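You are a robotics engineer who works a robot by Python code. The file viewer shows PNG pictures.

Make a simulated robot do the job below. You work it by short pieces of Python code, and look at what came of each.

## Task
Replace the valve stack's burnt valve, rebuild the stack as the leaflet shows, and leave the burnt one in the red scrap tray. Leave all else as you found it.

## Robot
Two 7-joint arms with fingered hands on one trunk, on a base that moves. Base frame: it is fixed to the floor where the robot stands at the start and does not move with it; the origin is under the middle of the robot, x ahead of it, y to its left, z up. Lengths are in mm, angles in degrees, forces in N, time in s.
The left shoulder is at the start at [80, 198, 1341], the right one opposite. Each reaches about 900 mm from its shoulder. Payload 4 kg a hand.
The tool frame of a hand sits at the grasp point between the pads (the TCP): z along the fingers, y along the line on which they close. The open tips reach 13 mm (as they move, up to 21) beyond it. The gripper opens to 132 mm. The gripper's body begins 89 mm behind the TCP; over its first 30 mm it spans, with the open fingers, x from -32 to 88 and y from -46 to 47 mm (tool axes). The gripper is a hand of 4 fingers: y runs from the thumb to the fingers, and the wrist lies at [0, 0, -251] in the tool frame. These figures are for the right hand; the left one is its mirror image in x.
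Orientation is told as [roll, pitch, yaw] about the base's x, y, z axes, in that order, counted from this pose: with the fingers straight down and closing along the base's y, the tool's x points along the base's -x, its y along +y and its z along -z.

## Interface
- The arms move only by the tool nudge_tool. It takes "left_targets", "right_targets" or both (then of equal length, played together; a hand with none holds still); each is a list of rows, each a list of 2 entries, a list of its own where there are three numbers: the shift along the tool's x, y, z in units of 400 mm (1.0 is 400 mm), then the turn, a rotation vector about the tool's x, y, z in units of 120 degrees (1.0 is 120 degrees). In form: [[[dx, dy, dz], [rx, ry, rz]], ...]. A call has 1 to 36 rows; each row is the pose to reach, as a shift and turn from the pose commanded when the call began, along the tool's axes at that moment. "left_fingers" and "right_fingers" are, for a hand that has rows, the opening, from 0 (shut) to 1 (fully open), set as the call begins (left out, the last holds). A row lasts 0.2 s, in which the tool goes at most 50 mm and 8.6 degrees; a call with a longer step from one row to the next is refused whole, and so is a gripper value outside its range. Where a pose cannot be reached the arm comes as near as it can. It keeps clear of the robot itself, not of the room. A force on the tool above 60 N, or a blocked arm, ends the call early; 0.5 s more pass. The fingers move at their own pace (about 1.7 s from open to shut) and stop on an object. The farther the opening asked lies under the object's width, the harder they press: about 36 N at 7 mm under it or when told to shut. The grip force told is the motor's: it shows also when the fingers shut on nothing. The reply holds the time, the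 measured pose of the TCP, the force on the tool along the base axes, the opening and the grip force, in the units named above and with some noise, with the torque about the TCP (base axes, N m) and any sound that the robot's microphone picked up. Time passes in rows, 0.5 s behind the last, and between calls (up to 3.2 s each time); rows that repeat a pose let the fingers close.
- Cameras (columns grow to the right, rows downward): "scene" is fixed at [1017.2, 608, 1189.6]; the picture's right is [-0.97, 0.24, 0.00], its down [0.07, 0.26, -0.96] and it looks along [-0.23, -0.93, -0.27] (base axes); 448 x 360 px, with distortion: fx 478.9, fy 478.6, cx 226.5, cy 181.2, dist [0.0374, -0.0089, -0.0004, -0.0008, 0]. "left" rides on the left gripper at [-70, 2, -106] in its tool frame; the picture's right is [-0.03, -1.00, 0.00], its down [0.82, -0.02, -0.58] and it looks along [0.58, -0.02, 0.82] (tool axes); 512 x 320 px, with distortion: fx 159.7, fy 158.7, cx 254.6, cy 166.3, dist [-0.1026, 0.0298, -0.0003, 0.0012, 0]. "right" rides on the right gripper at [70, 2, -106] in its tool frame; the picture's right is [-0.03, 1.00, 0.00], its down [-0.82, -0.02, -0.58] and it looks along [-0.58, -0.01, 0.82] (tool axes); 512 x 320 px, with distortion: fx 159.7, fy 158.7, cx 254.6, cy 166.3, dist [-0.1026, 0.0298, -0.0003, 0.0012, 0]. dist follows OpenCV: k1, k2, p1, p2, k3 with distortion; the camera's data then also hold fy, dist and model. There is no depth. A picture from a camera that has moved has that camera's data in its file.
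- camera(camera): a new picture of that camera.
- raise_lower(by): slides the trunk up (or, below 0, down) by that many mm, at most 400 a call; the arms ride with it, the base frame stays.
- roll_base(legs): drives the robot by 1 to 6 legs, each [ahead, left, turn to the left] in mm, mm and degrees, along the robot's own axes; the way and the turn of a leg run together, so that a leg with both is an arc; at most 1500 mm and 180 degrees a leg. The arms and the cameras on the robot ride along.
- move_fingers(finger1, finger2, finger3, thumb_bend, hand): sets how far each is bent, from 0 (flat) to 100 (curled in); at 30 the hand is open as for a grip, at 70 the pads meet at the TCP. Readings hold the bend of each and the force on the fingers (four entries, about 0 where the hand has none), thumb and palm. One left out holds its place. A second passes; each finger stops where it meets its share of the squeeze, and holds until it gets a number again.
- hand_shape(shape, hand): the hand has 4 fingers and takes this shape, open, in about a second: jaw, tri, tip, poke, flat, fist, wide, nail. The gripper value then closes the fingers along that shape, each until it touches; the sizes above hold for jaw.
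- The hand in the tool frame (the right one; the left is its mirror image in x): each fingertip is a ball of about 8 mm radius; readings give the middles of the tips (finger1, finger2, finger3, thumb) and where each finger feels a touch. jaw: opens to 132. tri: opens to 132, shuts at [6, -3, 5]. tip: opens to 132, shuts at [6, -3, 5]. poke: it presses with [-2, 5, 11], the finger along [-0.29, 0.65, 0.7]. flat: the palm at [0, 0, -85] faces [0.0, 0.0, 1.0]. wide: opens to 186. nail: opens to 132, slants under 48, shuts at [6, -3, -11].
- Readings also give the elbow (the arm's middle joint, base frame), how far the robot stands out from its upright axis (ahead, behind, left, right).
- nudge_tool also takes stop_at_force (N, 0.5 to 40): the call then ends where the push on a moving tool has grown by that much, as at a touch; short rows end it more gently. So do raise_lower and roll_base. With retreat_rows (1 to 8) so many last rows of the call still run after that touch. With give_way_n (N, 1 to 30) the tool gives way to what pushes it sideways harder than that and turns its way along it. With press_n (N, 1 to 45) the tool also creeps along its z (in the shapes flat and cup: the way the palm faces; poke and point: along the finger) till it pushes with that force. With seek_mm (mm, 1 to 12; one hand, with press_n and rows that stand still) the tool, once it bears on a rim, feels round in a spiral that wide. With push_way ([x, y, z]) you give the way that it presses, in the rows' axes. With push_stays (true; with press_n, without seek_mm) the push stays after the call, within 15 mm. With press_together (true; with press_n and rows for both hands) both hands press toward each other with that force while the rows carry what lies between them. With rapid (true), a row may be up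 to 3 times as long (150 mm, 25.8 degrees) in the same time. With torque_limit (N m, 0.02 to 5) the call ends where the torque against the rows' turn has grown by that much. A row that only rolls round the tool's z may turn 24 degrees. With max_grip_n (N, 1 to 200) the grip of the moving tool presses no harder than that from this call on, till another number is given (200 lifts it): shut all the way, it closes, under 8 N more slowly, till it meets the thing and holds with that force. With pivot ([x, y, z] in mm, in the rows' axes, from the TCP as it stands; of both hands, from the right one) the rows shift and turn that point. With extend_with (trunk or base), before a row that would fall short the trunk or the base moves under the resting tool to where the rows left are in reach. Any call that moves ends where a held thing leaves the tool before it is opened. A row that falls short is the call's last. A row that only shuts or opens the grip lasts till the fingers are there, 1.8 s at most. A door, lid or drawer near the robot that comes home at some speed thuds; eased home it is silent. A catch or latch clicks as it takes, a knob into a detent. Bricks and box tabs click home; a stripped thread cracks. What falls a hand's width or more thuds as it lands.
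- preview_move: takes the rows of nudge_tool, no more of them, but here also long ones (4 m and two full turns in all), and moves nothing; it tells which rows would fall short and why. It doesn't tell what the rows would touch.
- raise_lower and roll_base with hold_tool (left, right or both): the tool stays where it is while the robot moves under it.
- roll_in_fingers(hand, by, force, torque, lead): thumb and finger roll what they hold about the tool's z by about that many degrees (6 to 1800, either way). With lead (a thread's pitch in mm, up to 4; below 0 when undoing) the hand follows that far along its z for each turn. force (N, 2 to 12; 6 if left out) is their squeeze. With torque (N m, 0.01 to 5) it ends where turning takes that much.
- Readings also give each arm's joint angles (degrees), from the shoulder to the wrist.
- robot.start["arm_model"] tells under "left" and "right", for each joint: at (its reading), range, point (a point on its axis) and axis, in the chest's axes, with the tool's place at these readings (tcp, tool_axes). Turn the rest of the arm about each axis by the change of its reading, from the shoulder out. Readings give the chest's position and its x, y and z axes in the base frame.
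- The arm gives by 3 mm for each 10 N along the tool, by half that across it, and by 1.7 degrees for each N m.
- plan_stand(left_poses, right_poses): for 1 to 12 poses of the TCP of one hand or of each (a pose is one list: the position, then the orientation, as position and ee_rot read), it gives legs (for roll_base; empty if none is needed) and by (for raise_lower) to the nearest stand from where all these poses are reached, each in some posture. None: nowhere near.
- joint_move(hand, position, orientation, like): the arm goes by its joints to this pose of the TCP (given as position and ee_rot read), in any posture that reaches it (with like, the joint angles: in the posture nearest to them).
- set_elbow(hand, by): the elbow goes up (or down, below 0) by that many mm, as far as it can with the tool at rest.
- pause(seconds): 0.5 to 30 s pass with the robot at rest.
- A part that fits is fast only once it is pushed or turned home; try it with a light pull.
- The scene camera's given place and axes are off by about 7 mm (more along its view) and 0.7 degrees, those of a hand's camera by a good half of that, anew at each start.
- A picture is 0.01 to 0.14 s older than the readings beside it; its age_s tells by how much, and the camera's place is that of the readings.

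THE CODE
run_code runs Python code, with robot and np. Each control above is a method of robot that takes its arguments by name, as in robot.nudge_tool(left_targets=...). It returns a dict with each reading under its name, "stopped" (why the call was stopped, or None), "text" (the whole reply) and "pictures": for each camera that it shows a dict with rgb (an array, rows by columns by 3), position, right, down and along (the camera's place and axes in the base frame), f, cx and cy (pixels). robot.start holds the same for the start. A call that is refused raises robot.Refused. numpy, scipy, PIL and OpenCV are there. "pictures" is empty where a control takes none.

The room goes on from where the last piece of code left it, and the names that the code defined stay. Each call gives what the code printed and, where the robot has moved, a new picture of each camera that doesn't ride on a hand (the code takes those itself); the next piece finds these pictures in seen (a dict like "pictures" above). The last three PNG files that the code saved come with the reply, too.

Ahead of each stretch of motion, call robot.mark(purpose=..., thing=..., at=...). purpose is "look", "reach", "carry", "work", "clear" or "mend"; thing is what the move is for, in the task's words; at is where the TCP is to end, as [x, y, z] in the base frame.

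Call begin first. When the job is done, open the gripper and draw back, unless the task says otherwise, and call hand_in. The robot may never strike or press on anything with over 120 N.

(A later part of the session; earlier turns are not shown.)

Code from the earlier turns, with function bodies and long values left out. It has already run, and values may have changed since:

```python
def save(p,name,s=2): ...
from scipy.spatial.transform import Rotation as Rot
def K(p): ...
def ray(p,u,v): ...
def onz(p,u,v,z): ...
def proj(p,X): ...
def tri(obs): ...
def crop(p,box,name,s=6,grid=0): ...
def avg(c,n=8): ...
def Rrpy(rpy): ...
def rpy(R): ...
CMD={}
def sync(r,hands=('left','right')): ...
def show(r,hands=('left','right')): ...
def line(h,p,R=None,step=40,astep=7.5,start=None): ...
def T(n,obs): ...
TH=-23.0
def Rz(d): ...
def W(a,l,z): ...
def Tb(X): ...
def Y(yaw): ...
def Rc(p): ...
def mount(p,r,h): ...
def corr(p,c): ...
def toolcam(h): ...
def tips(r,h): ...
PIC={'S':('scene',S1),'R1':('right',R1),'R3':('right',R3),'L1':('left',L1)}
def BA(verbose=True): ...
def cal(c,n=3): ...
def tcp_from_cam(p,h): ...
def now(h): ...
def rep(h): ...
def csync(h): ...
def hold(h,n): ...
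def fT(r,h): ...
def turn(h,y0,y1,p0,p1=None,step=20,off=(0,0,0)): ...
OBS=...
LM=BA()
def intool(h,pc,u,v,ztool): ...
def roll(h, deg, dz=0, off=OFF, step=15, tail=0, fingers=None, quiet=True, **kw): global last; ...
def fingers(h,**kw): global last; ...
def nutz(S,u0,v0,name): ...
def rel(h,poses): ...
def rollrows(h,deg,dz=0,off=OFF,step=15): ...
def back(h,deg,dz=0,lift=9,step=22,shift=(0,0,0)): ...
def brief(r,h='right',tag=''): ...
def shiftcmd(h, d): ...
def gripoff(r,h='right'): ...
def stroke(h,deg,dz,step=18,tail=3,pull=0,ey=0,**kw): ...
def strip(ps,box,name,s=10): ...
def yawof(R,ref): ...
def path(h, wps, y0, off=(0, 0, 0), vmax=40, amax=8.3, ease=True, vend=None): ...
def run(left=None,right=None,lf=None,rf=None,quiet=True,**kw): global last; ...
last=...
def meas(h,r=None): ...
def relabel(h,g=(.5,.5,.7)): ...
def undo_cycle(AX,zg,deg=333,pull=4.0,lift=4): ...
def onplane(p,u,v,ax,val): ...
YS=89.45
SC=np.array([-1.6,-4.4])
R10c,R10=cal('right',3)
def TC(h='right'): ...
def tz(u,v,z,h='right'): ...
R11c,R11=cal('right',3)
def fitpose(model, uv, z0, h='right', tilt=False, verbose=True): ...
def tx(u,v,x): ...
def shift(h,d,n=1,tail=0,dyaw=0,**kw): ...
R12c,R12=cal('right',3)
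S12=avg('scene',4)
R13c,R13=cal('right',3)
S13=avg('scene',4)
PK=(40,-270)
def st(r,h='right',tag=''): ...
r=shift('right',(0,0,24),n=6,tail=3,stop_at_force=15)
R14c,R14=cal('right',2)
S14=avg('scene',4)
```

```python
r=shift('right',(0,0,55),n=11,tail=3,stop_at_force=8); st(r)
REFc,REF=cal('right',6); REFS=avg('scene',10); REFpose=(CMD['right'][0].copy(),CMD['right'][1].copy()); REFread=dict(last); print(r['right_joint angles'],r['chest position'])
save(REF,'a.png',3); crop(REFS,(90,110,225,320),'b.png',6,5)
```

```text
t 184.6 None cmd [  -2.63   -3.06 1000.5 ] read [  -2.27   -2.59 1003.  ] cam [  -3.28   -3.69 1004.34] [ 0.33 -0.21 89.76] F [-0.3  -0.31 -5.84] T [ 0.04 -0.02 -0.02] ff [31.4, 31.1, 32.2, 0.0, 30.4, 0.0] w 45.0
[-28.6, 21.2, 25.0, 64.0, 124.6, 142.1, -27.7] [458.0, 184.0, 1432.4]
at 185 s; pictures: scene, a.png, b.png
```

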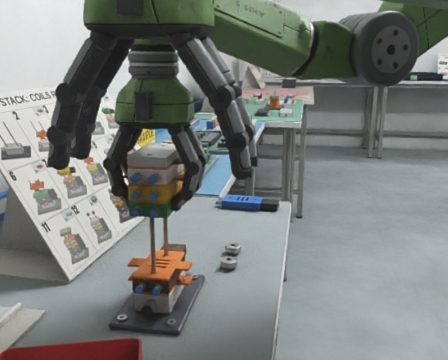

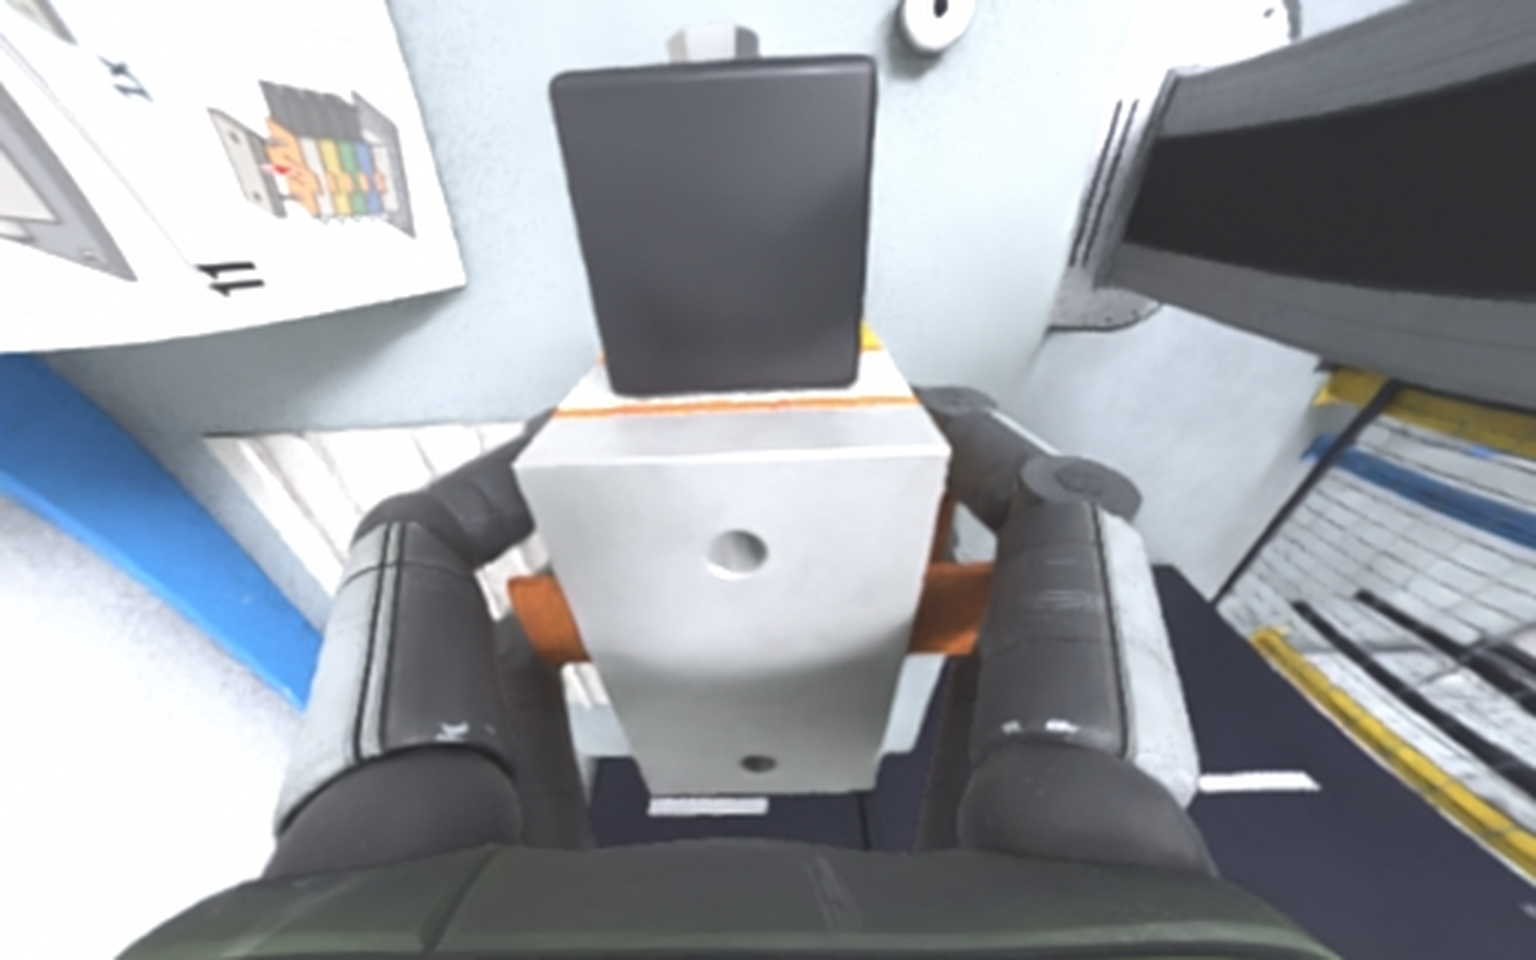

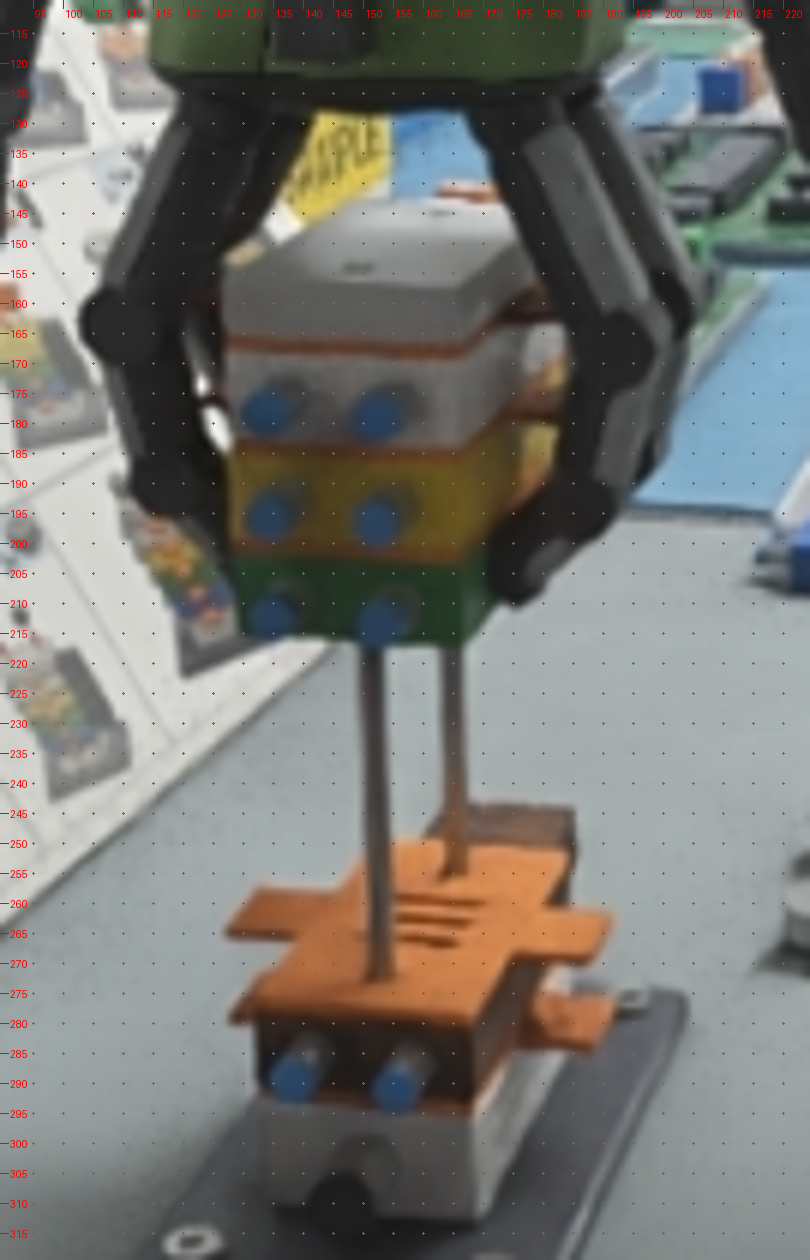

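```python
c=Tb(CMD['right'][0])
def path2(h,wps,y0,off=(0,0,0),vmax=30,amax=8.0,ramp=4,rampout=None):
    rows=path(h,wps,y0,off,vmax=vmax/8,amax=amax/8,ease=False)
    n=len(rows); rampout=rampout or ramp; L=n/8
    N=int(np.ceil(L+(ramp+rampout)/2)); w=np.array([min(1,(i+1)/(ramp+1),(N-i)/(rampout+1)) for i in range(N)])
    while w.sum()<L: N+=1; w=np.array([min(1,(i+1)/(ramp+1),(N-i)/(rampout+1)) for i in range(N)])
    ss=np.cumsum(w)/w.sum()*n; seq=[CMD[h]]+rows; out=[]
    for s in ss:
        i=min(int(s),n-1); t=s-i; (pa,Ra),(pb,Rb)=seq[i],seq[i+1]
        out.append((pa+(pb-pa)*t,Rot.from_rotvec(Rot.from_matrix(Rb@Ra.T).as_rotvec()*t).as_matrix()@Ra))
    return out
rows=path2('right',[(c[0],c[1],1014,YS),(c[0]+1,c[1]-8,1028,YS),(15,-120,1030,YS),(37,-250,965,YS),(*PK,905,YS),(*PK,876,YS)],90,vmax=26)
print(len(rows),robot.preview_move(right_targets=rel('right',rows))['text']); print(np.array([Tb(p) for p,R in rows]).round(1))
```

```text
19 every row is in reach
right fingertips at the last pose, as now bent (base frame): [[857.0, -256.0, 873.0], [872.0, -223.0, 873.0], [924.0, -246.0, 873.0], [909.0, -280.0, 873.0]]
[[  -2.6   -3.1 1005.6]
 [  -2.6   -3.3 1015.9]
 [  -1.6  -11.4 1027.9]
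 [   1.3  -31.7 1029. ]
 [   5.1  -57.1 1029.6]
 [   9.   -82.4 1029.9]
 [  13.  -107.8 1030. ]
 [  17.1 -133.1 1029.2]
 [  21.3 -157.8 1023.9]
 [  25.4 -181.6 1015.1]
 [  29.3 -204.2 1003.6]
 [  32.9 -225.3  989.6]
 [  36.1 -244.1  972.4]
 [  38.2 -257.9  951. ]
 [  39.5 -266.8  927. ]
 [  40.  -270.   906.8]
 [  40.  -270.   891.4]
 [  40.  -270.   881.1]
 [  40.  -270.   876. ]]
at 185 s; pictures: scene
```

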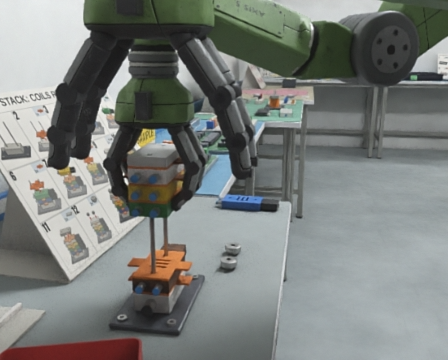

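```python
r=run(right=rows); st(r,tag='over')
r=shift('right',(0,0,-16),n=10,stop_at_force=4); st(r,tag='down')
R15c,R15=cal('right',3); crop(R15,(160,120,345,280),'a.png',7,5)
S15=avg('scene',4); crop(S15,(150,140,250,260),'b.png',9,5)
```

```text
over t 189.3 None cmd [  40. -270.  876.] read [  41.59 -270.23  876.5 ] cam [  40.88 -270.74  876.42] [ 0.18 -0.19 89.7 ] F [-0.71  0.13 -6.3 ] T [ 0.05  0.   -0.02] ff [30.6, 31.6, 32.5, 0.0, 30.9, 0.0] w 45.3
down t 191.9 stopped in row 10 (right hand): the force on the tool changed by as much as was asked; the commanded pose now lies on the row's line, as far along as the tool got cmd [  40.   -270.    865.92] read [  40.95 -268.98  866.4 ] cam [  41.47 -269.97  865.36] [ 0.1  -0.13 89.74] F [-1.05 -0.34 -4.2 ] T [-0.01 -0.03 -0.03] ff [31.5, 31.8, 32.9, 0.0, 31.1, 0.1] w 45.3
at 192 s; pictures: scene, a.png, b.png
```

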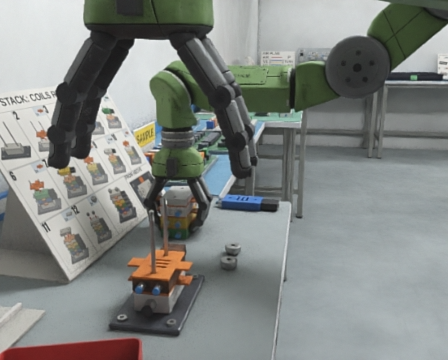

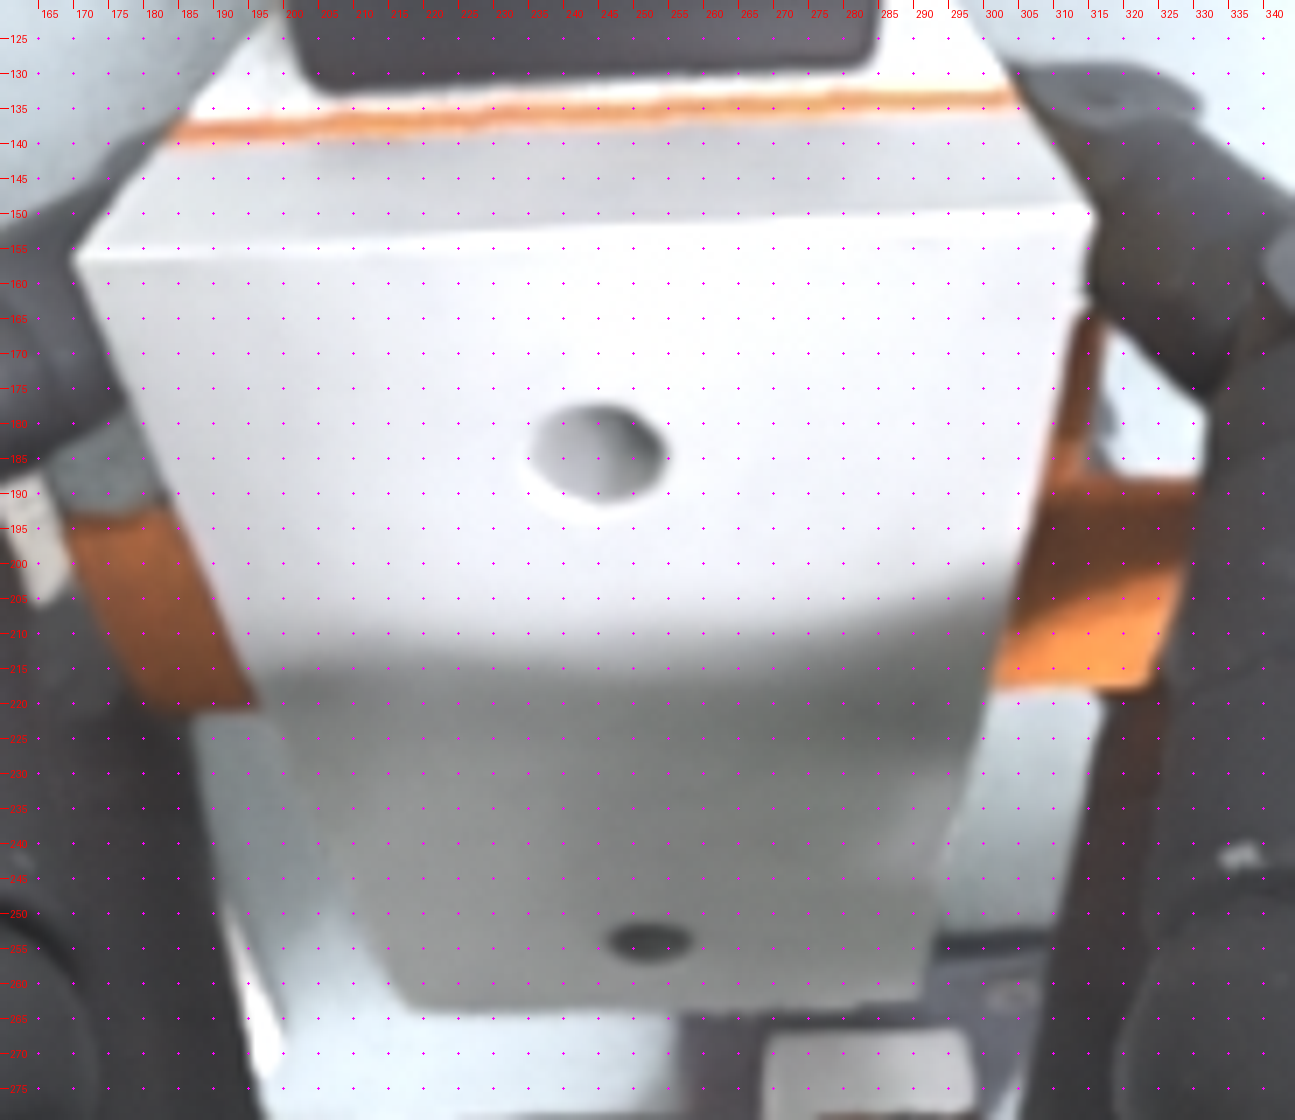

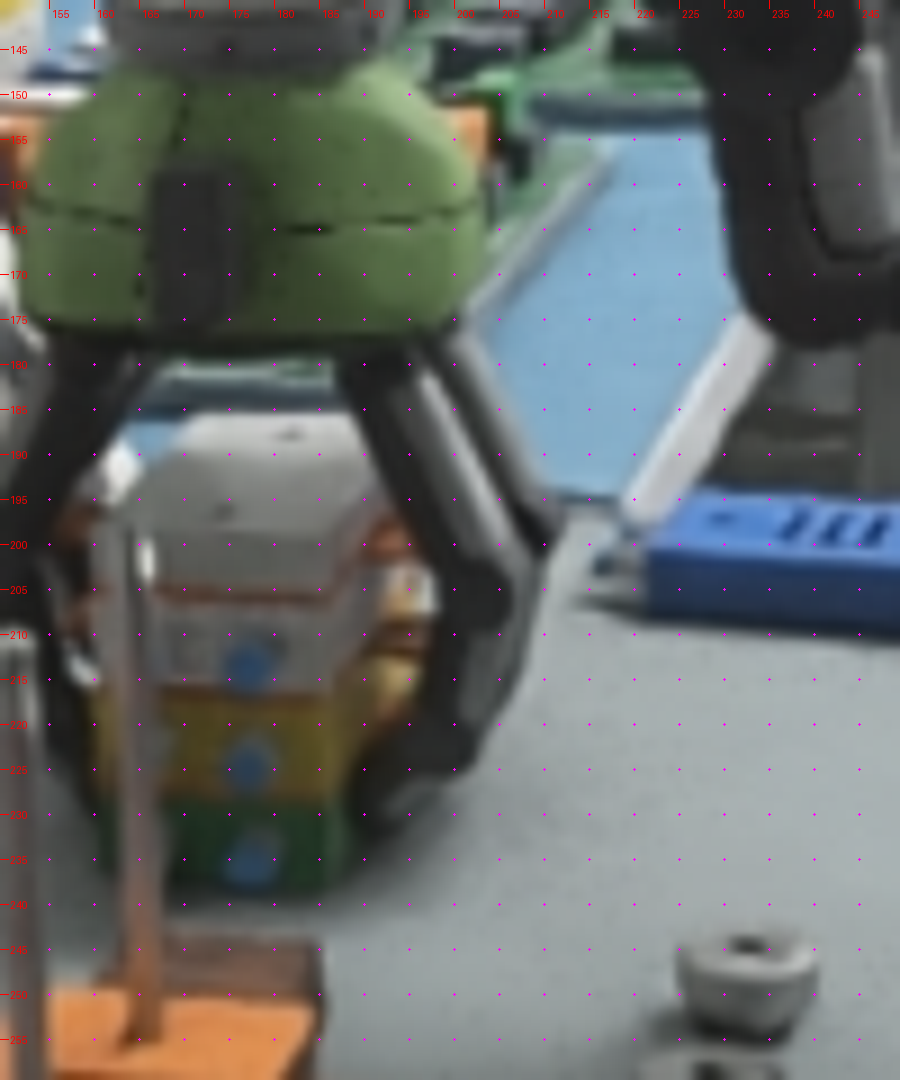

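```python
r=shift('right',(0,0,-2),n=1); st(r,tag='settle')
R15c,R15=cal('right',3); PACKpose=Tb(CMD['right'][0]); PACKmeas=Tb(meas('right'))
G2T=(SC[0],SC[1]-18.2)
robot.mark(purpose='reach',thing='gasket on the burnt valve',at=W(*G2T,911).tolist())
r=run(right=hold('right',3)+[(CMD['right'][0]+[0,0,3],CMD['right'][1])],rf=0.76); st(r,tag='open'); print(r['right_fingertips'],r['right_bend'])
R16c,R16=cal('right',3); PACKopen=Tb(meas('right'))
c=Tb(CMD['right'][0])
rows=path2('right',[(c[0],c[1]+2,905,YS),(34,-235,955,YS),(2,-90,958,YS),(G2T[0],G2T[1]-4,945,YS),(*G2T,928,YS)],90,vmax=40,ramp=2)
print(len(rows),robot.preview_move(right_targets=rel('right',rows))['text'])
r=run(right=rows); st(r,tag='over G2')
R17c,R17=cal('right',3); crop(R17,(165,70,345,230),'a.png',7,5); crop(R16,(160,120,345,280),'b.png',6,5)
```

```text
settle t 192.6 None cmd [  40.   -270.    863.92] read [  41.53 -269.82  864.9 ] cam [  40.81 -268.95  865.02] [ 0.11 -0.11 89.81] F [ 1.2   0.51 -3.8 ] T [ 0.   -0.03  0.04] ff [31.2, 31.7, 33.0, 0.1, 31.4, 0.0] w 45.3
open t 195.9 None cmd [  40.   -270.    866.92] read [  41.86 -269.57  866.3 ] cam [  41.88 -269.2   866.81] [ 0.25 -0.18 89.66] F [ 0.75 -0.23 -0.1 ] T [-0.    0.03  0.02] ff [0.1, 0.0, 0.0, 0.0, 0.0, 0.0] w 100.9
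[[18.2, 57.6, 5.8], [-17.9, 58.1, 5.3], [-18.5, -57.9, 4.3], [18.8, -58.0, 5.2]] [39.0, 40.0, 39.0, 39.0]
11 every row is in reach
right fingertips at the last pose, as now bent (base frame): [[887.0, 0.0, 924.0], [901.0, 33.0, 925.0], [1008.0, -13.0, 925.0], [994.0, -46.0, 924.0]]
over G2 t 198.7 None cmd [ -1.6 -22.6 928. ] read [ -1.33 -22.72 931.  ] cam [ -2.58 -22.52 929.15] [ 0.15 -0.04 89.76] F [0.91 0.17 0.  ] T [-0.02 -0.04 -0.03] ff [0.1, 0.0, 0.0, 0.0, 0.0, 0.0] w 100.8
at 199 s; pictures: scene, a.png, b.png
```

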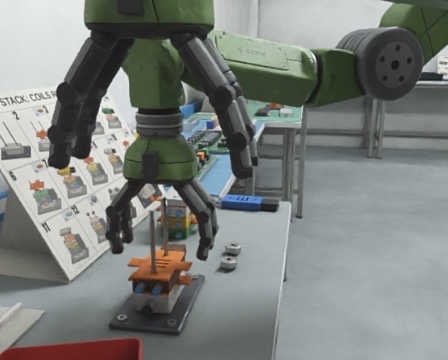

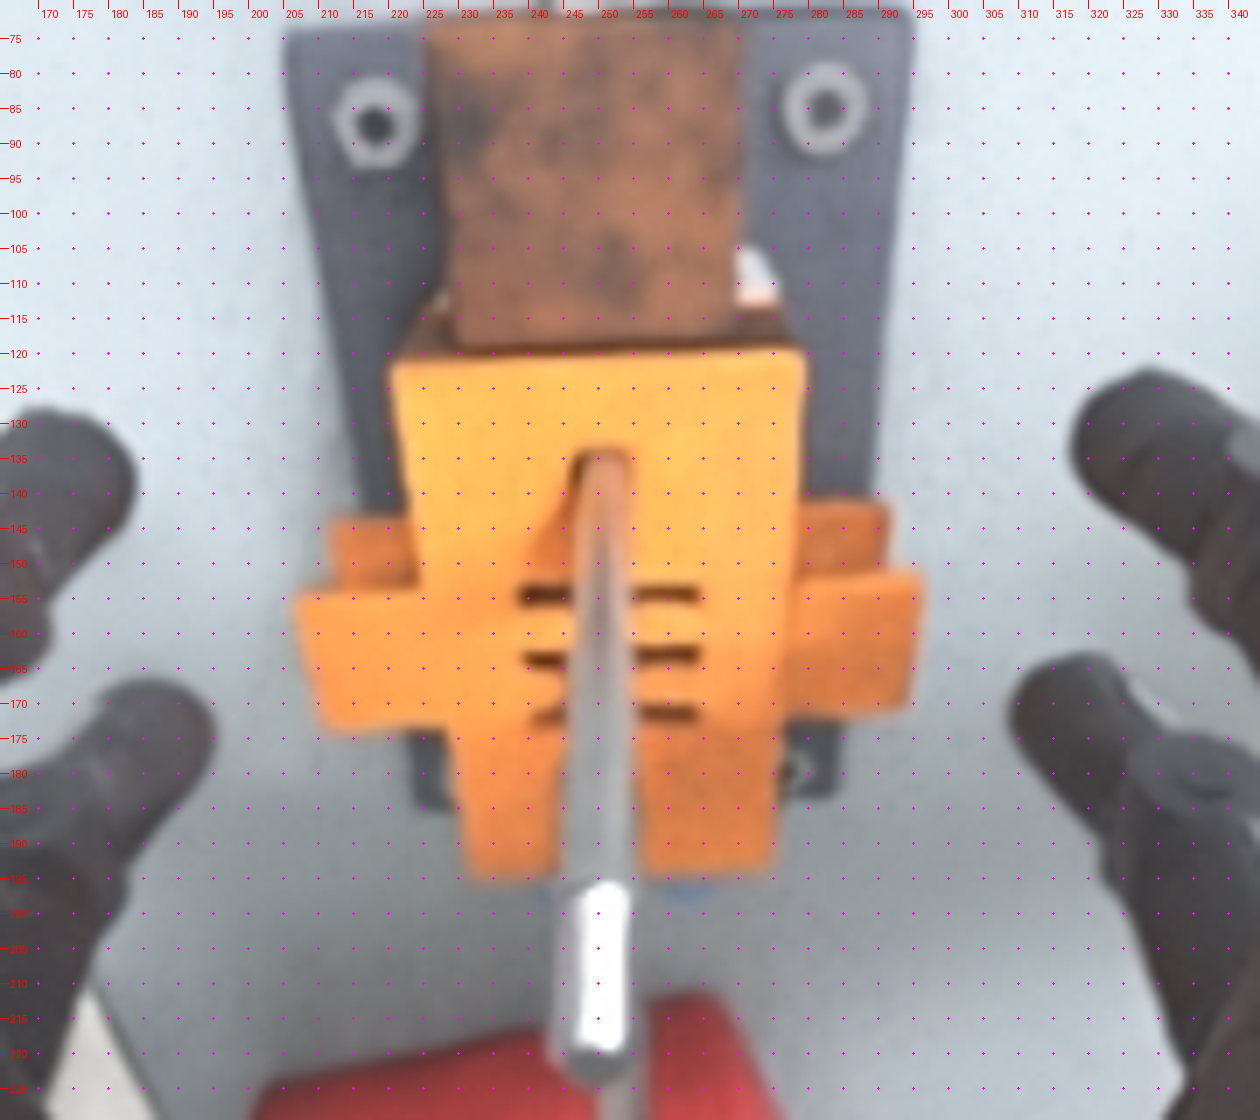

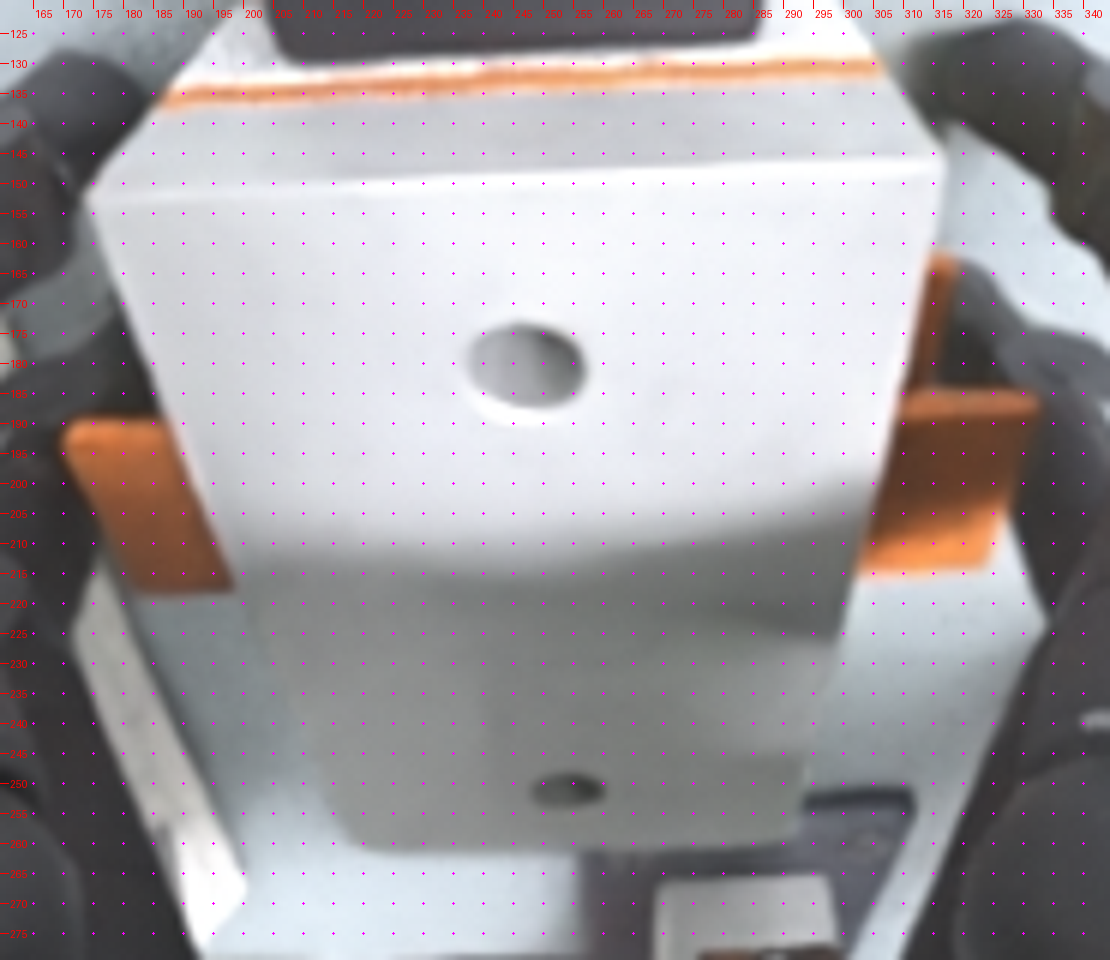

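```python
MG=[(42,-24,0),(42,24,0),(-42,24,0),(-42,-24,0),(11,42,0),(-11,42,0),(-11,-42,0),(11,-42,0)]
x=fitpose(MG,[(220,122.3),(279.7,120),(275,194.3),(231.3,195),(296.8,152.5),(294,171),(210.8,174),(206.5,155.3)],22)
print('rod top',tz(250,221.5,x[2]-84.5), 'screws',proj(R17c,[LM['sFR'],LM['sBR']]))
PIC['R17']=('right',R17); OBS+=[('R17','sFR',282.5,85),('R17','sBR',218,87.3)]
PIC['R10']=('right',R10)
OBS+=[('R10','rr',244.5,128.3),('R17','rr',250,221.6),('R11','rr',254.8,199.7),('R10','rl',248,187.3),('R11','rl',257,267.8),('S','rr',163.7,197.3),('S','rl',151,211.2)]
PIC['R11']=('right',R11)
LM=BA()
```

```text
pose [-18.92  -0.02  21.52  -0.07] res [ 0.2 -0.1 -0.5  0.2 -0.  -0.3  0.6 -0.   0.2  0.   0.3  0.5 -0.2 -0.3 -0.4 -0.2]
rod top [  8.71   1.52 -62.98] screws [[280.99  83.76]
 [216.78  86.66]]
cost 17.39832653871202 n 192
scene [4.3, 0.86, 1.52, 0.16, 0.12, 0.03]
right [3.21, 0.92, 3.04, -0.05, 0.05, 0.39]
left [-1.06, 0.04, 0.49, -0.02, -0.06, -0.06]
h1 [ -88.9  -429.29  867.04] [1.29 2.18 2.74]
h2 [ -32.13 -432.42  867.87] [1.26 2.35 2.68]
nl [ -1.48  23.75 997.09] [0.54 0.78 0.81]
nr [ -1.82 -32.48 997.4 ] [0.43 0.45 0.79]
pBL [ 23.07  37.41 981.37] [0.64 0.89 0.87]
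pFL [-25.4   37.79 982.18] [0.57 0.81 0.82]
rl [ -1.65  25.33 991.61] [0.56 1.   0.78]
rr [ -2.51 -30.4  991.21] [0.51 0.73 0.85]
sBL [ 31.72  58.8  860.9 ] [0.96 1.62 1.66]
sBR [ 30.63 -66.22 858.72] [0.65 0.61 2.3 ]
sFL [-32.71  59.04 860.11] [0.87 1.03 1.22]
sFR [-34.29 -66.16 859.3 ] [0.59 0.6  1.31]
tFL [-43.81   8.27 969.88] [0.55 0.75 0.88]
tFR [-44.19 -13.77 969.55] [0.54 0.72 0.9 ]
[]
[ 0.82  0.02 -0.25 -0.52 -0.41 -0.42 -0.35  0.74 -0.01 -0.57 -0.02 -0.07 -0.51 -0.18  0.73  1.   -0.3   0.36 -0.21 -0.26]
at 199 s; pictures: none, as the robot has not moved
```

```python
r=shift('right',(-0.5,0.7,-17.5),n=5,stop_at_force=4); st(r,tag='down')
R18c,R18=cal('right',3); crop(R18,(165,70,345,260),'a.png',6,5)
S18=avg('scene',4); crop(S18,(95,180,225,320),'b.png',7,5)
```

```text
down t 200.1 None cmd [ -2.1 -21.9 910.5] read [ -2.15 -22.31 912.4 ] cam [ -2.17 -23.05 912.43] [ 0.18 -0.11 89.78] F [ 0.71  0.63 -0.2 ] T [-0.03  0.01  0.02] ff [0.0, 0.0, 0.0, 0.1, 0.0, 0.0] w 100.8
at 200 s; pictures: scene, a.png, b.png
```

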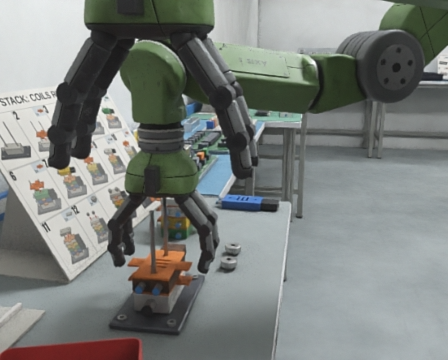

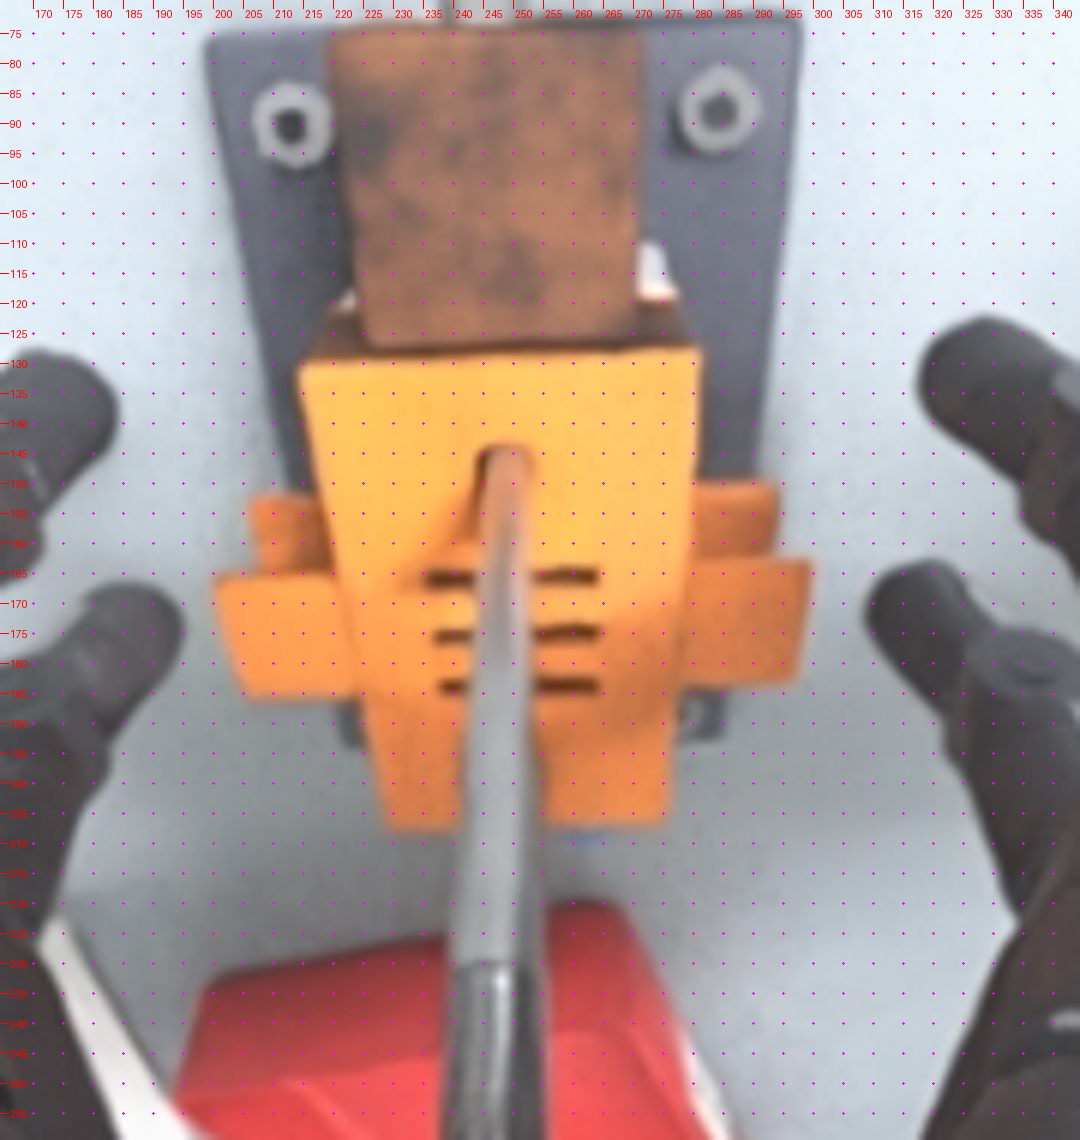

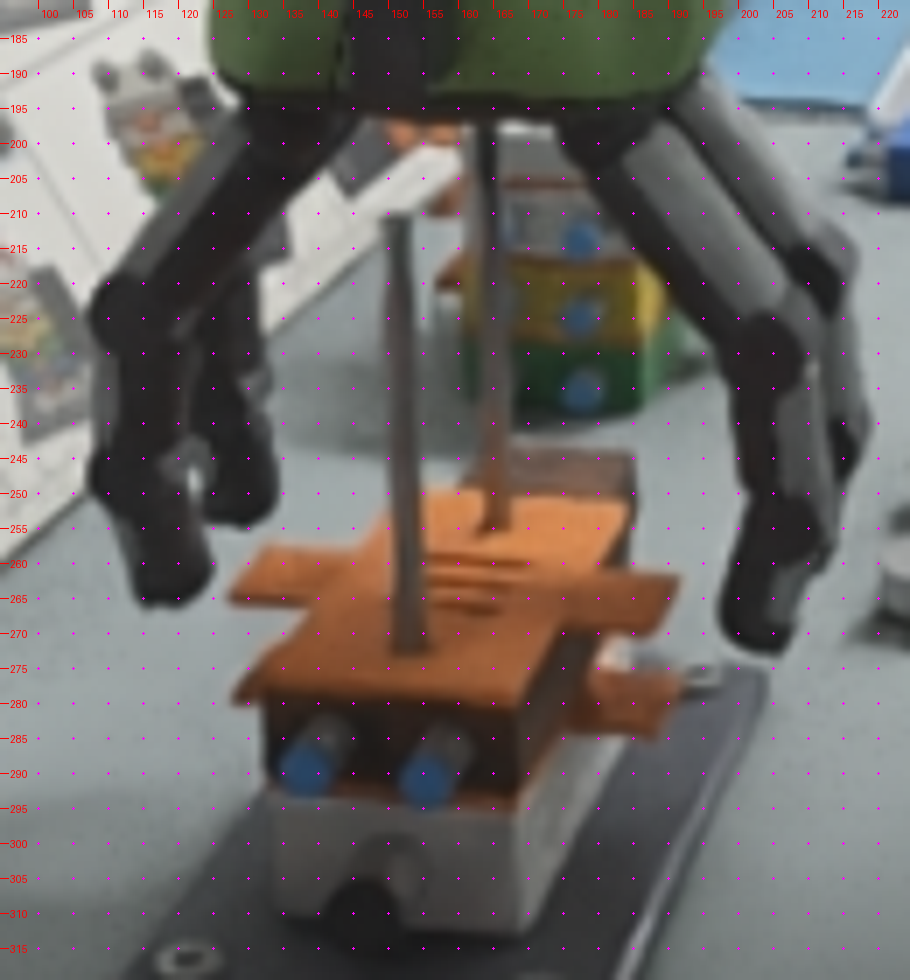

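```python
x=fitpose(MG,[(214,131.3),(281.3,128.5),(275.7,207),(228.8,208),(300.2,164),(297,183.3),(205.2,186.2),(200,167)],4)
dz=(x[2]-3.5); print('need down',dz)
if abs(dz)>0.8:
    r=shift('right',(-x[1]*0.7,0,-dz),n=1); st(r)
r=fingers('right',finger2=58,finger3=58); st(r,tag='pinch'); print(r['right_fingertips'],r.get('right_touch'),r['right_bend'])
R19c,R19=cal('right',3); crop(R19,(165,70,345,260),'a.png',6,5)
S19=avg('scene',4); crop(S19,(95,180,225,320),'b.png',7,5)
```

```text
pose [-19.1   -1.18   3.4   -0.2 ] res [ 0.1 -0.  -0.4  0.4  0.1 -0.2  0.2 -0.1  0.3 -0.2  0.2  0.4 -0.  -0.1 -0.4 -0.3]
need down -0.09557824929185621
pinch t 201.0 None cmd [ -2.1 -21.9 910.5] read [ -1.93 -22.33 912.4 ] cam [ -2.02 -23.04 912.41] [ 0.15 -0.1  89.78] F [0.13 0.21 0.13] T [-0.01  0.03  0.02] ff [0.0, 10.0, 10.0, 0.1, 0.0, 0.1] w 101.3
[[18.2, 57.6, 5.8], [-18.4, 47.1, 5.8], [-17.6, -47.6, 5.8], [18.8, -58.0, 5.2]] [None, [-17.9, 41.3, 5.9], [-18.2, -41.7, 5.7], None] [39.0, 46.0, 46.0, 42.0]
at 201 s; pictures: scene, a.png, b.png
```

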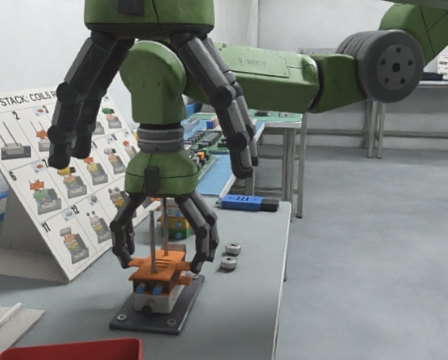

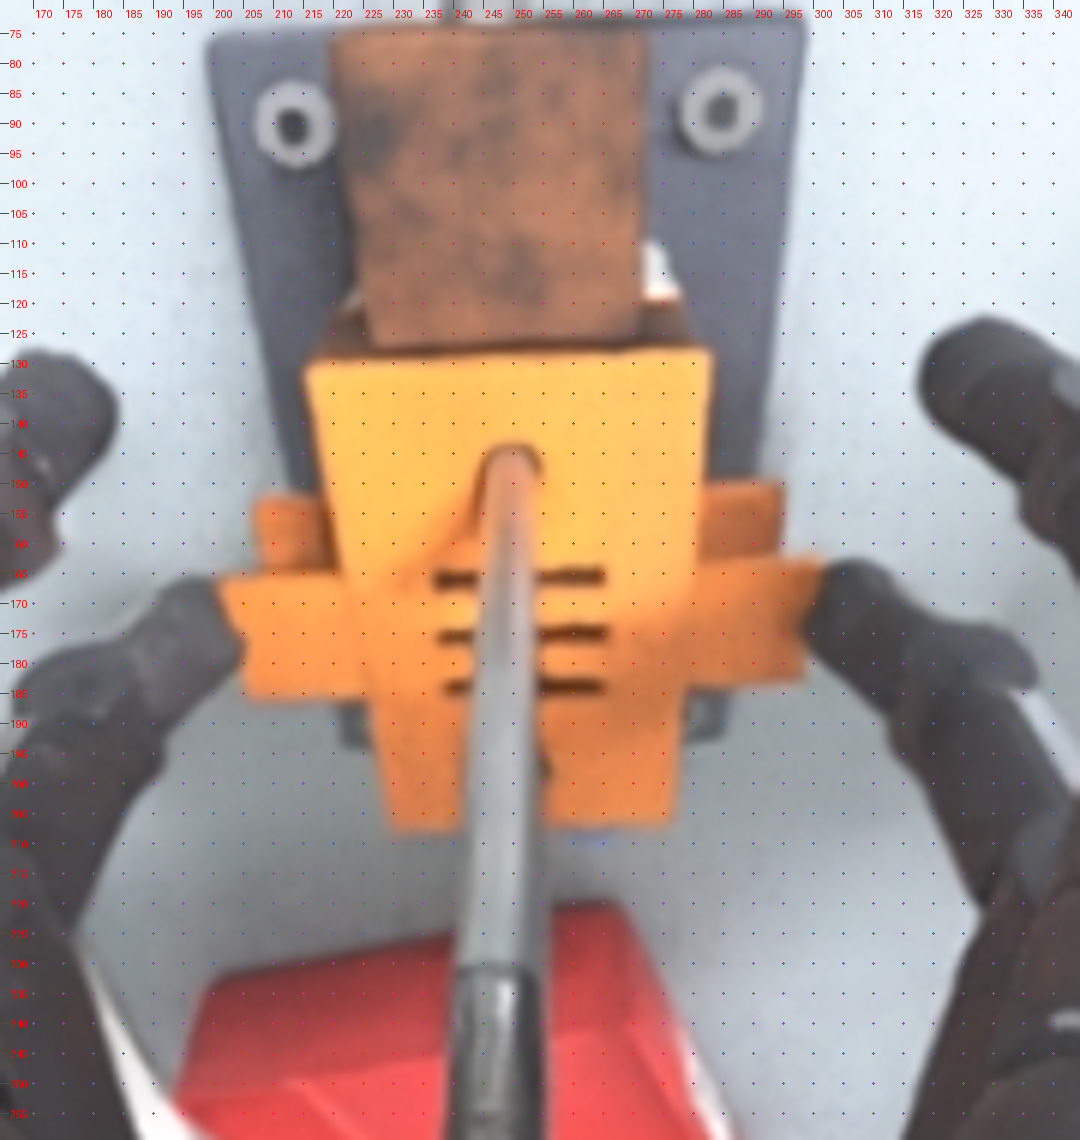

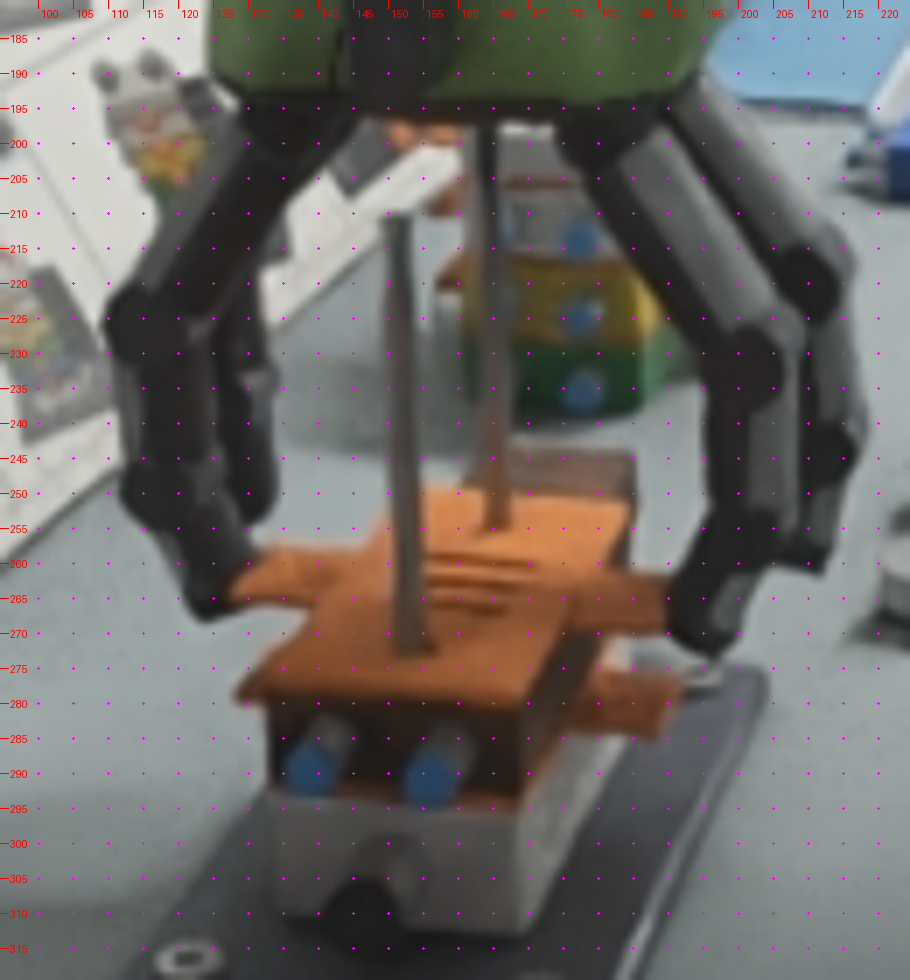

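```python
robot.mark(purpose='carry',thing='gasket',at=W(-74,-171,872).tolist())
r=shift('right',(0,0,16),n=4,tail=2,stop_at_force=3); st(r,tag='lift'); print(r.get('right_touch'))
R20c,R20=cal('right',3); crop(R20,(165,70,345,260),'a.png',6,5)
S20=avg('scene',4); crop(S20,(95,180,225,320),'b.png',7,5)
```

```text
lift t 202.4 None cmd [ -2.1 -21.9 926.5] read [ -1.04 -22.38 928.6 ] cam [ -0.69 -22.02 928.73] [ 0.19 -0.11 89.72] F [-0.4   0.07  0.04] T [ 0.   -0.01 -0.01] ff [0.0, 10.2, 10.0, 0.0, 0.1, 0.0] w 101.3
[None, [-17.8, 41.8, 5.3], [-17.8, -41.9, 5.6], None]
at 202 s; pictures: scene, a.png, b.png
```

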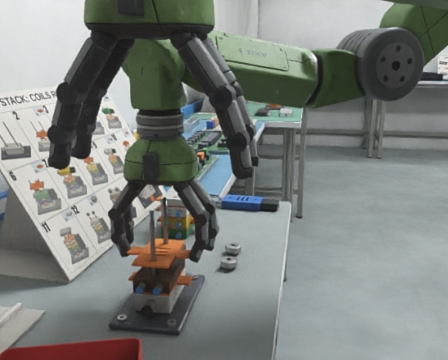

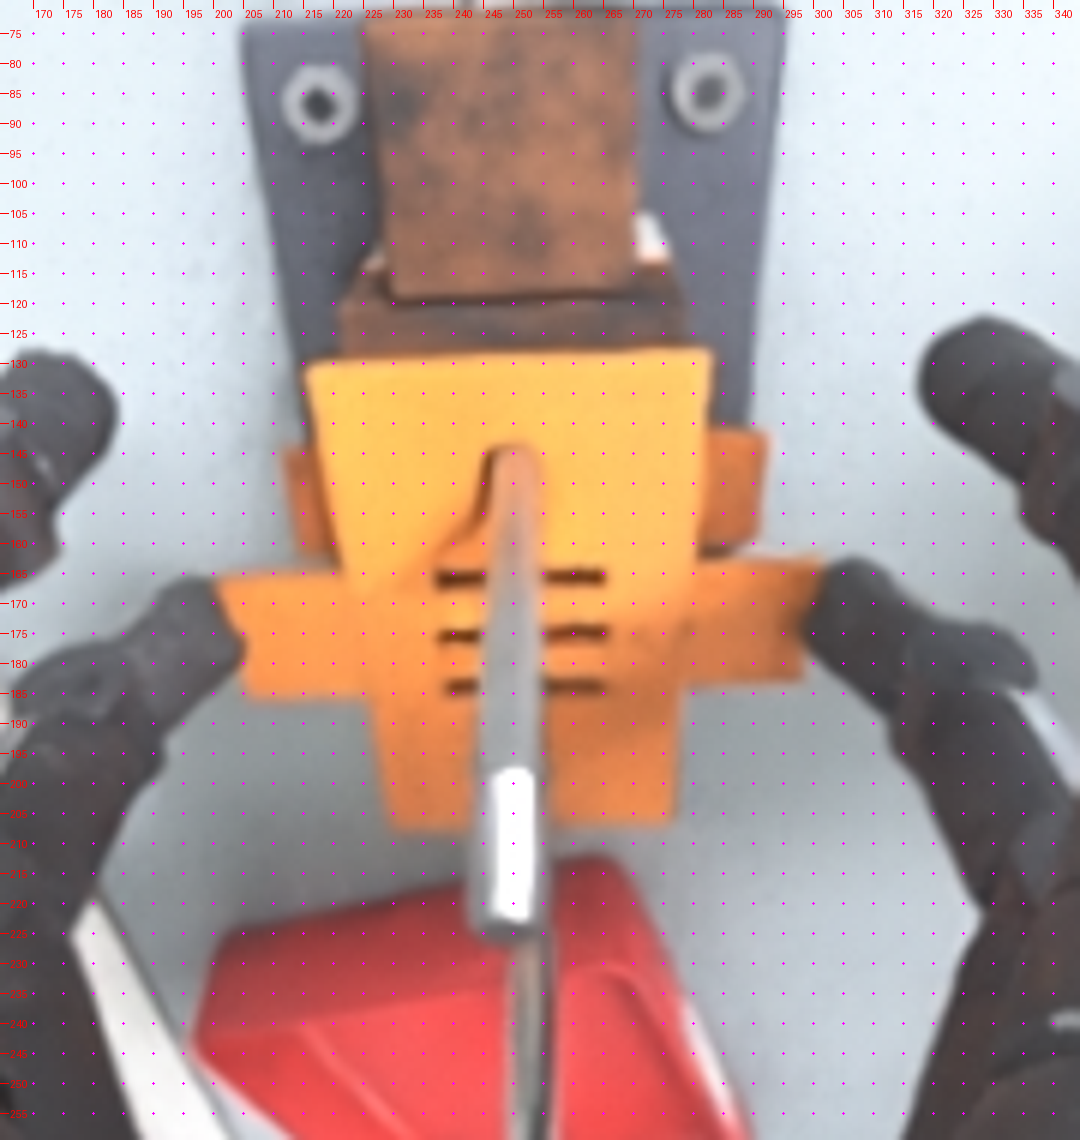

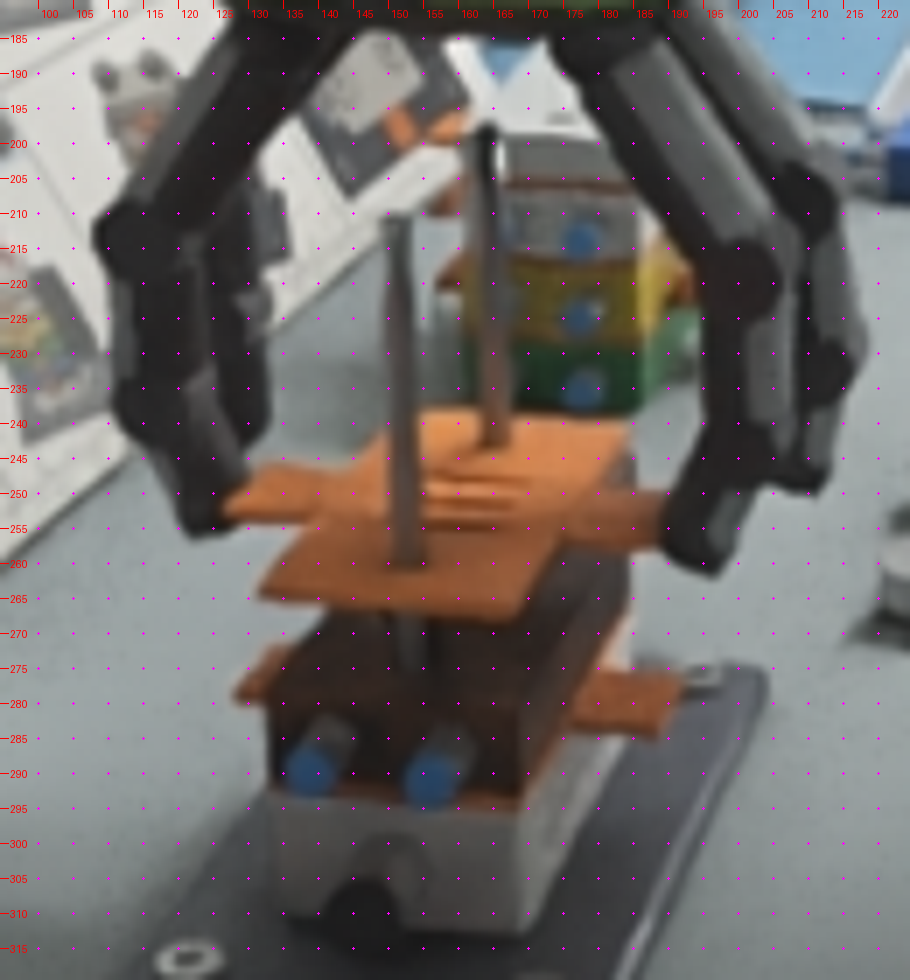

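```python
r=shift('right',(-0.4,0,63),n=9,tail=2,stop_at_force=3); st(r,tag='lift'); print(r.get('right_touch'))
GREFc,GREF=cal('right',5); GREFS=avg('scene',8); GREFpose=Tb(CMD['right'][0]); save(GREF,'a.png',3); crop(GREFS,(95,150,225,320),'b.png',6,5)
```

```text
lift t 205.2 stopped in row 8 (right hand): the force on the tool changed by as much as was asked; the commanded pose now lies on the row's line, as far along as the tool got cmd [ -2.41 -21.9  975.15] read [ -0.65 -22.   975.9 ] cam [ -0.86 -21.68 974.58] [ 0.13 -0.07 89.71] F [-1.3  -0.77 -0.5 ] T [-0.02 -0.02  0.  ] ff [0.0, 11.3, 10.0, 0.1, 0.0, 0.1] w 101.3
[None, [-17.8, 41.8, 6.0], [-17.9, -41.7, 5.0], None]
at 205 s; pictures: scene, a.png, b.png
```

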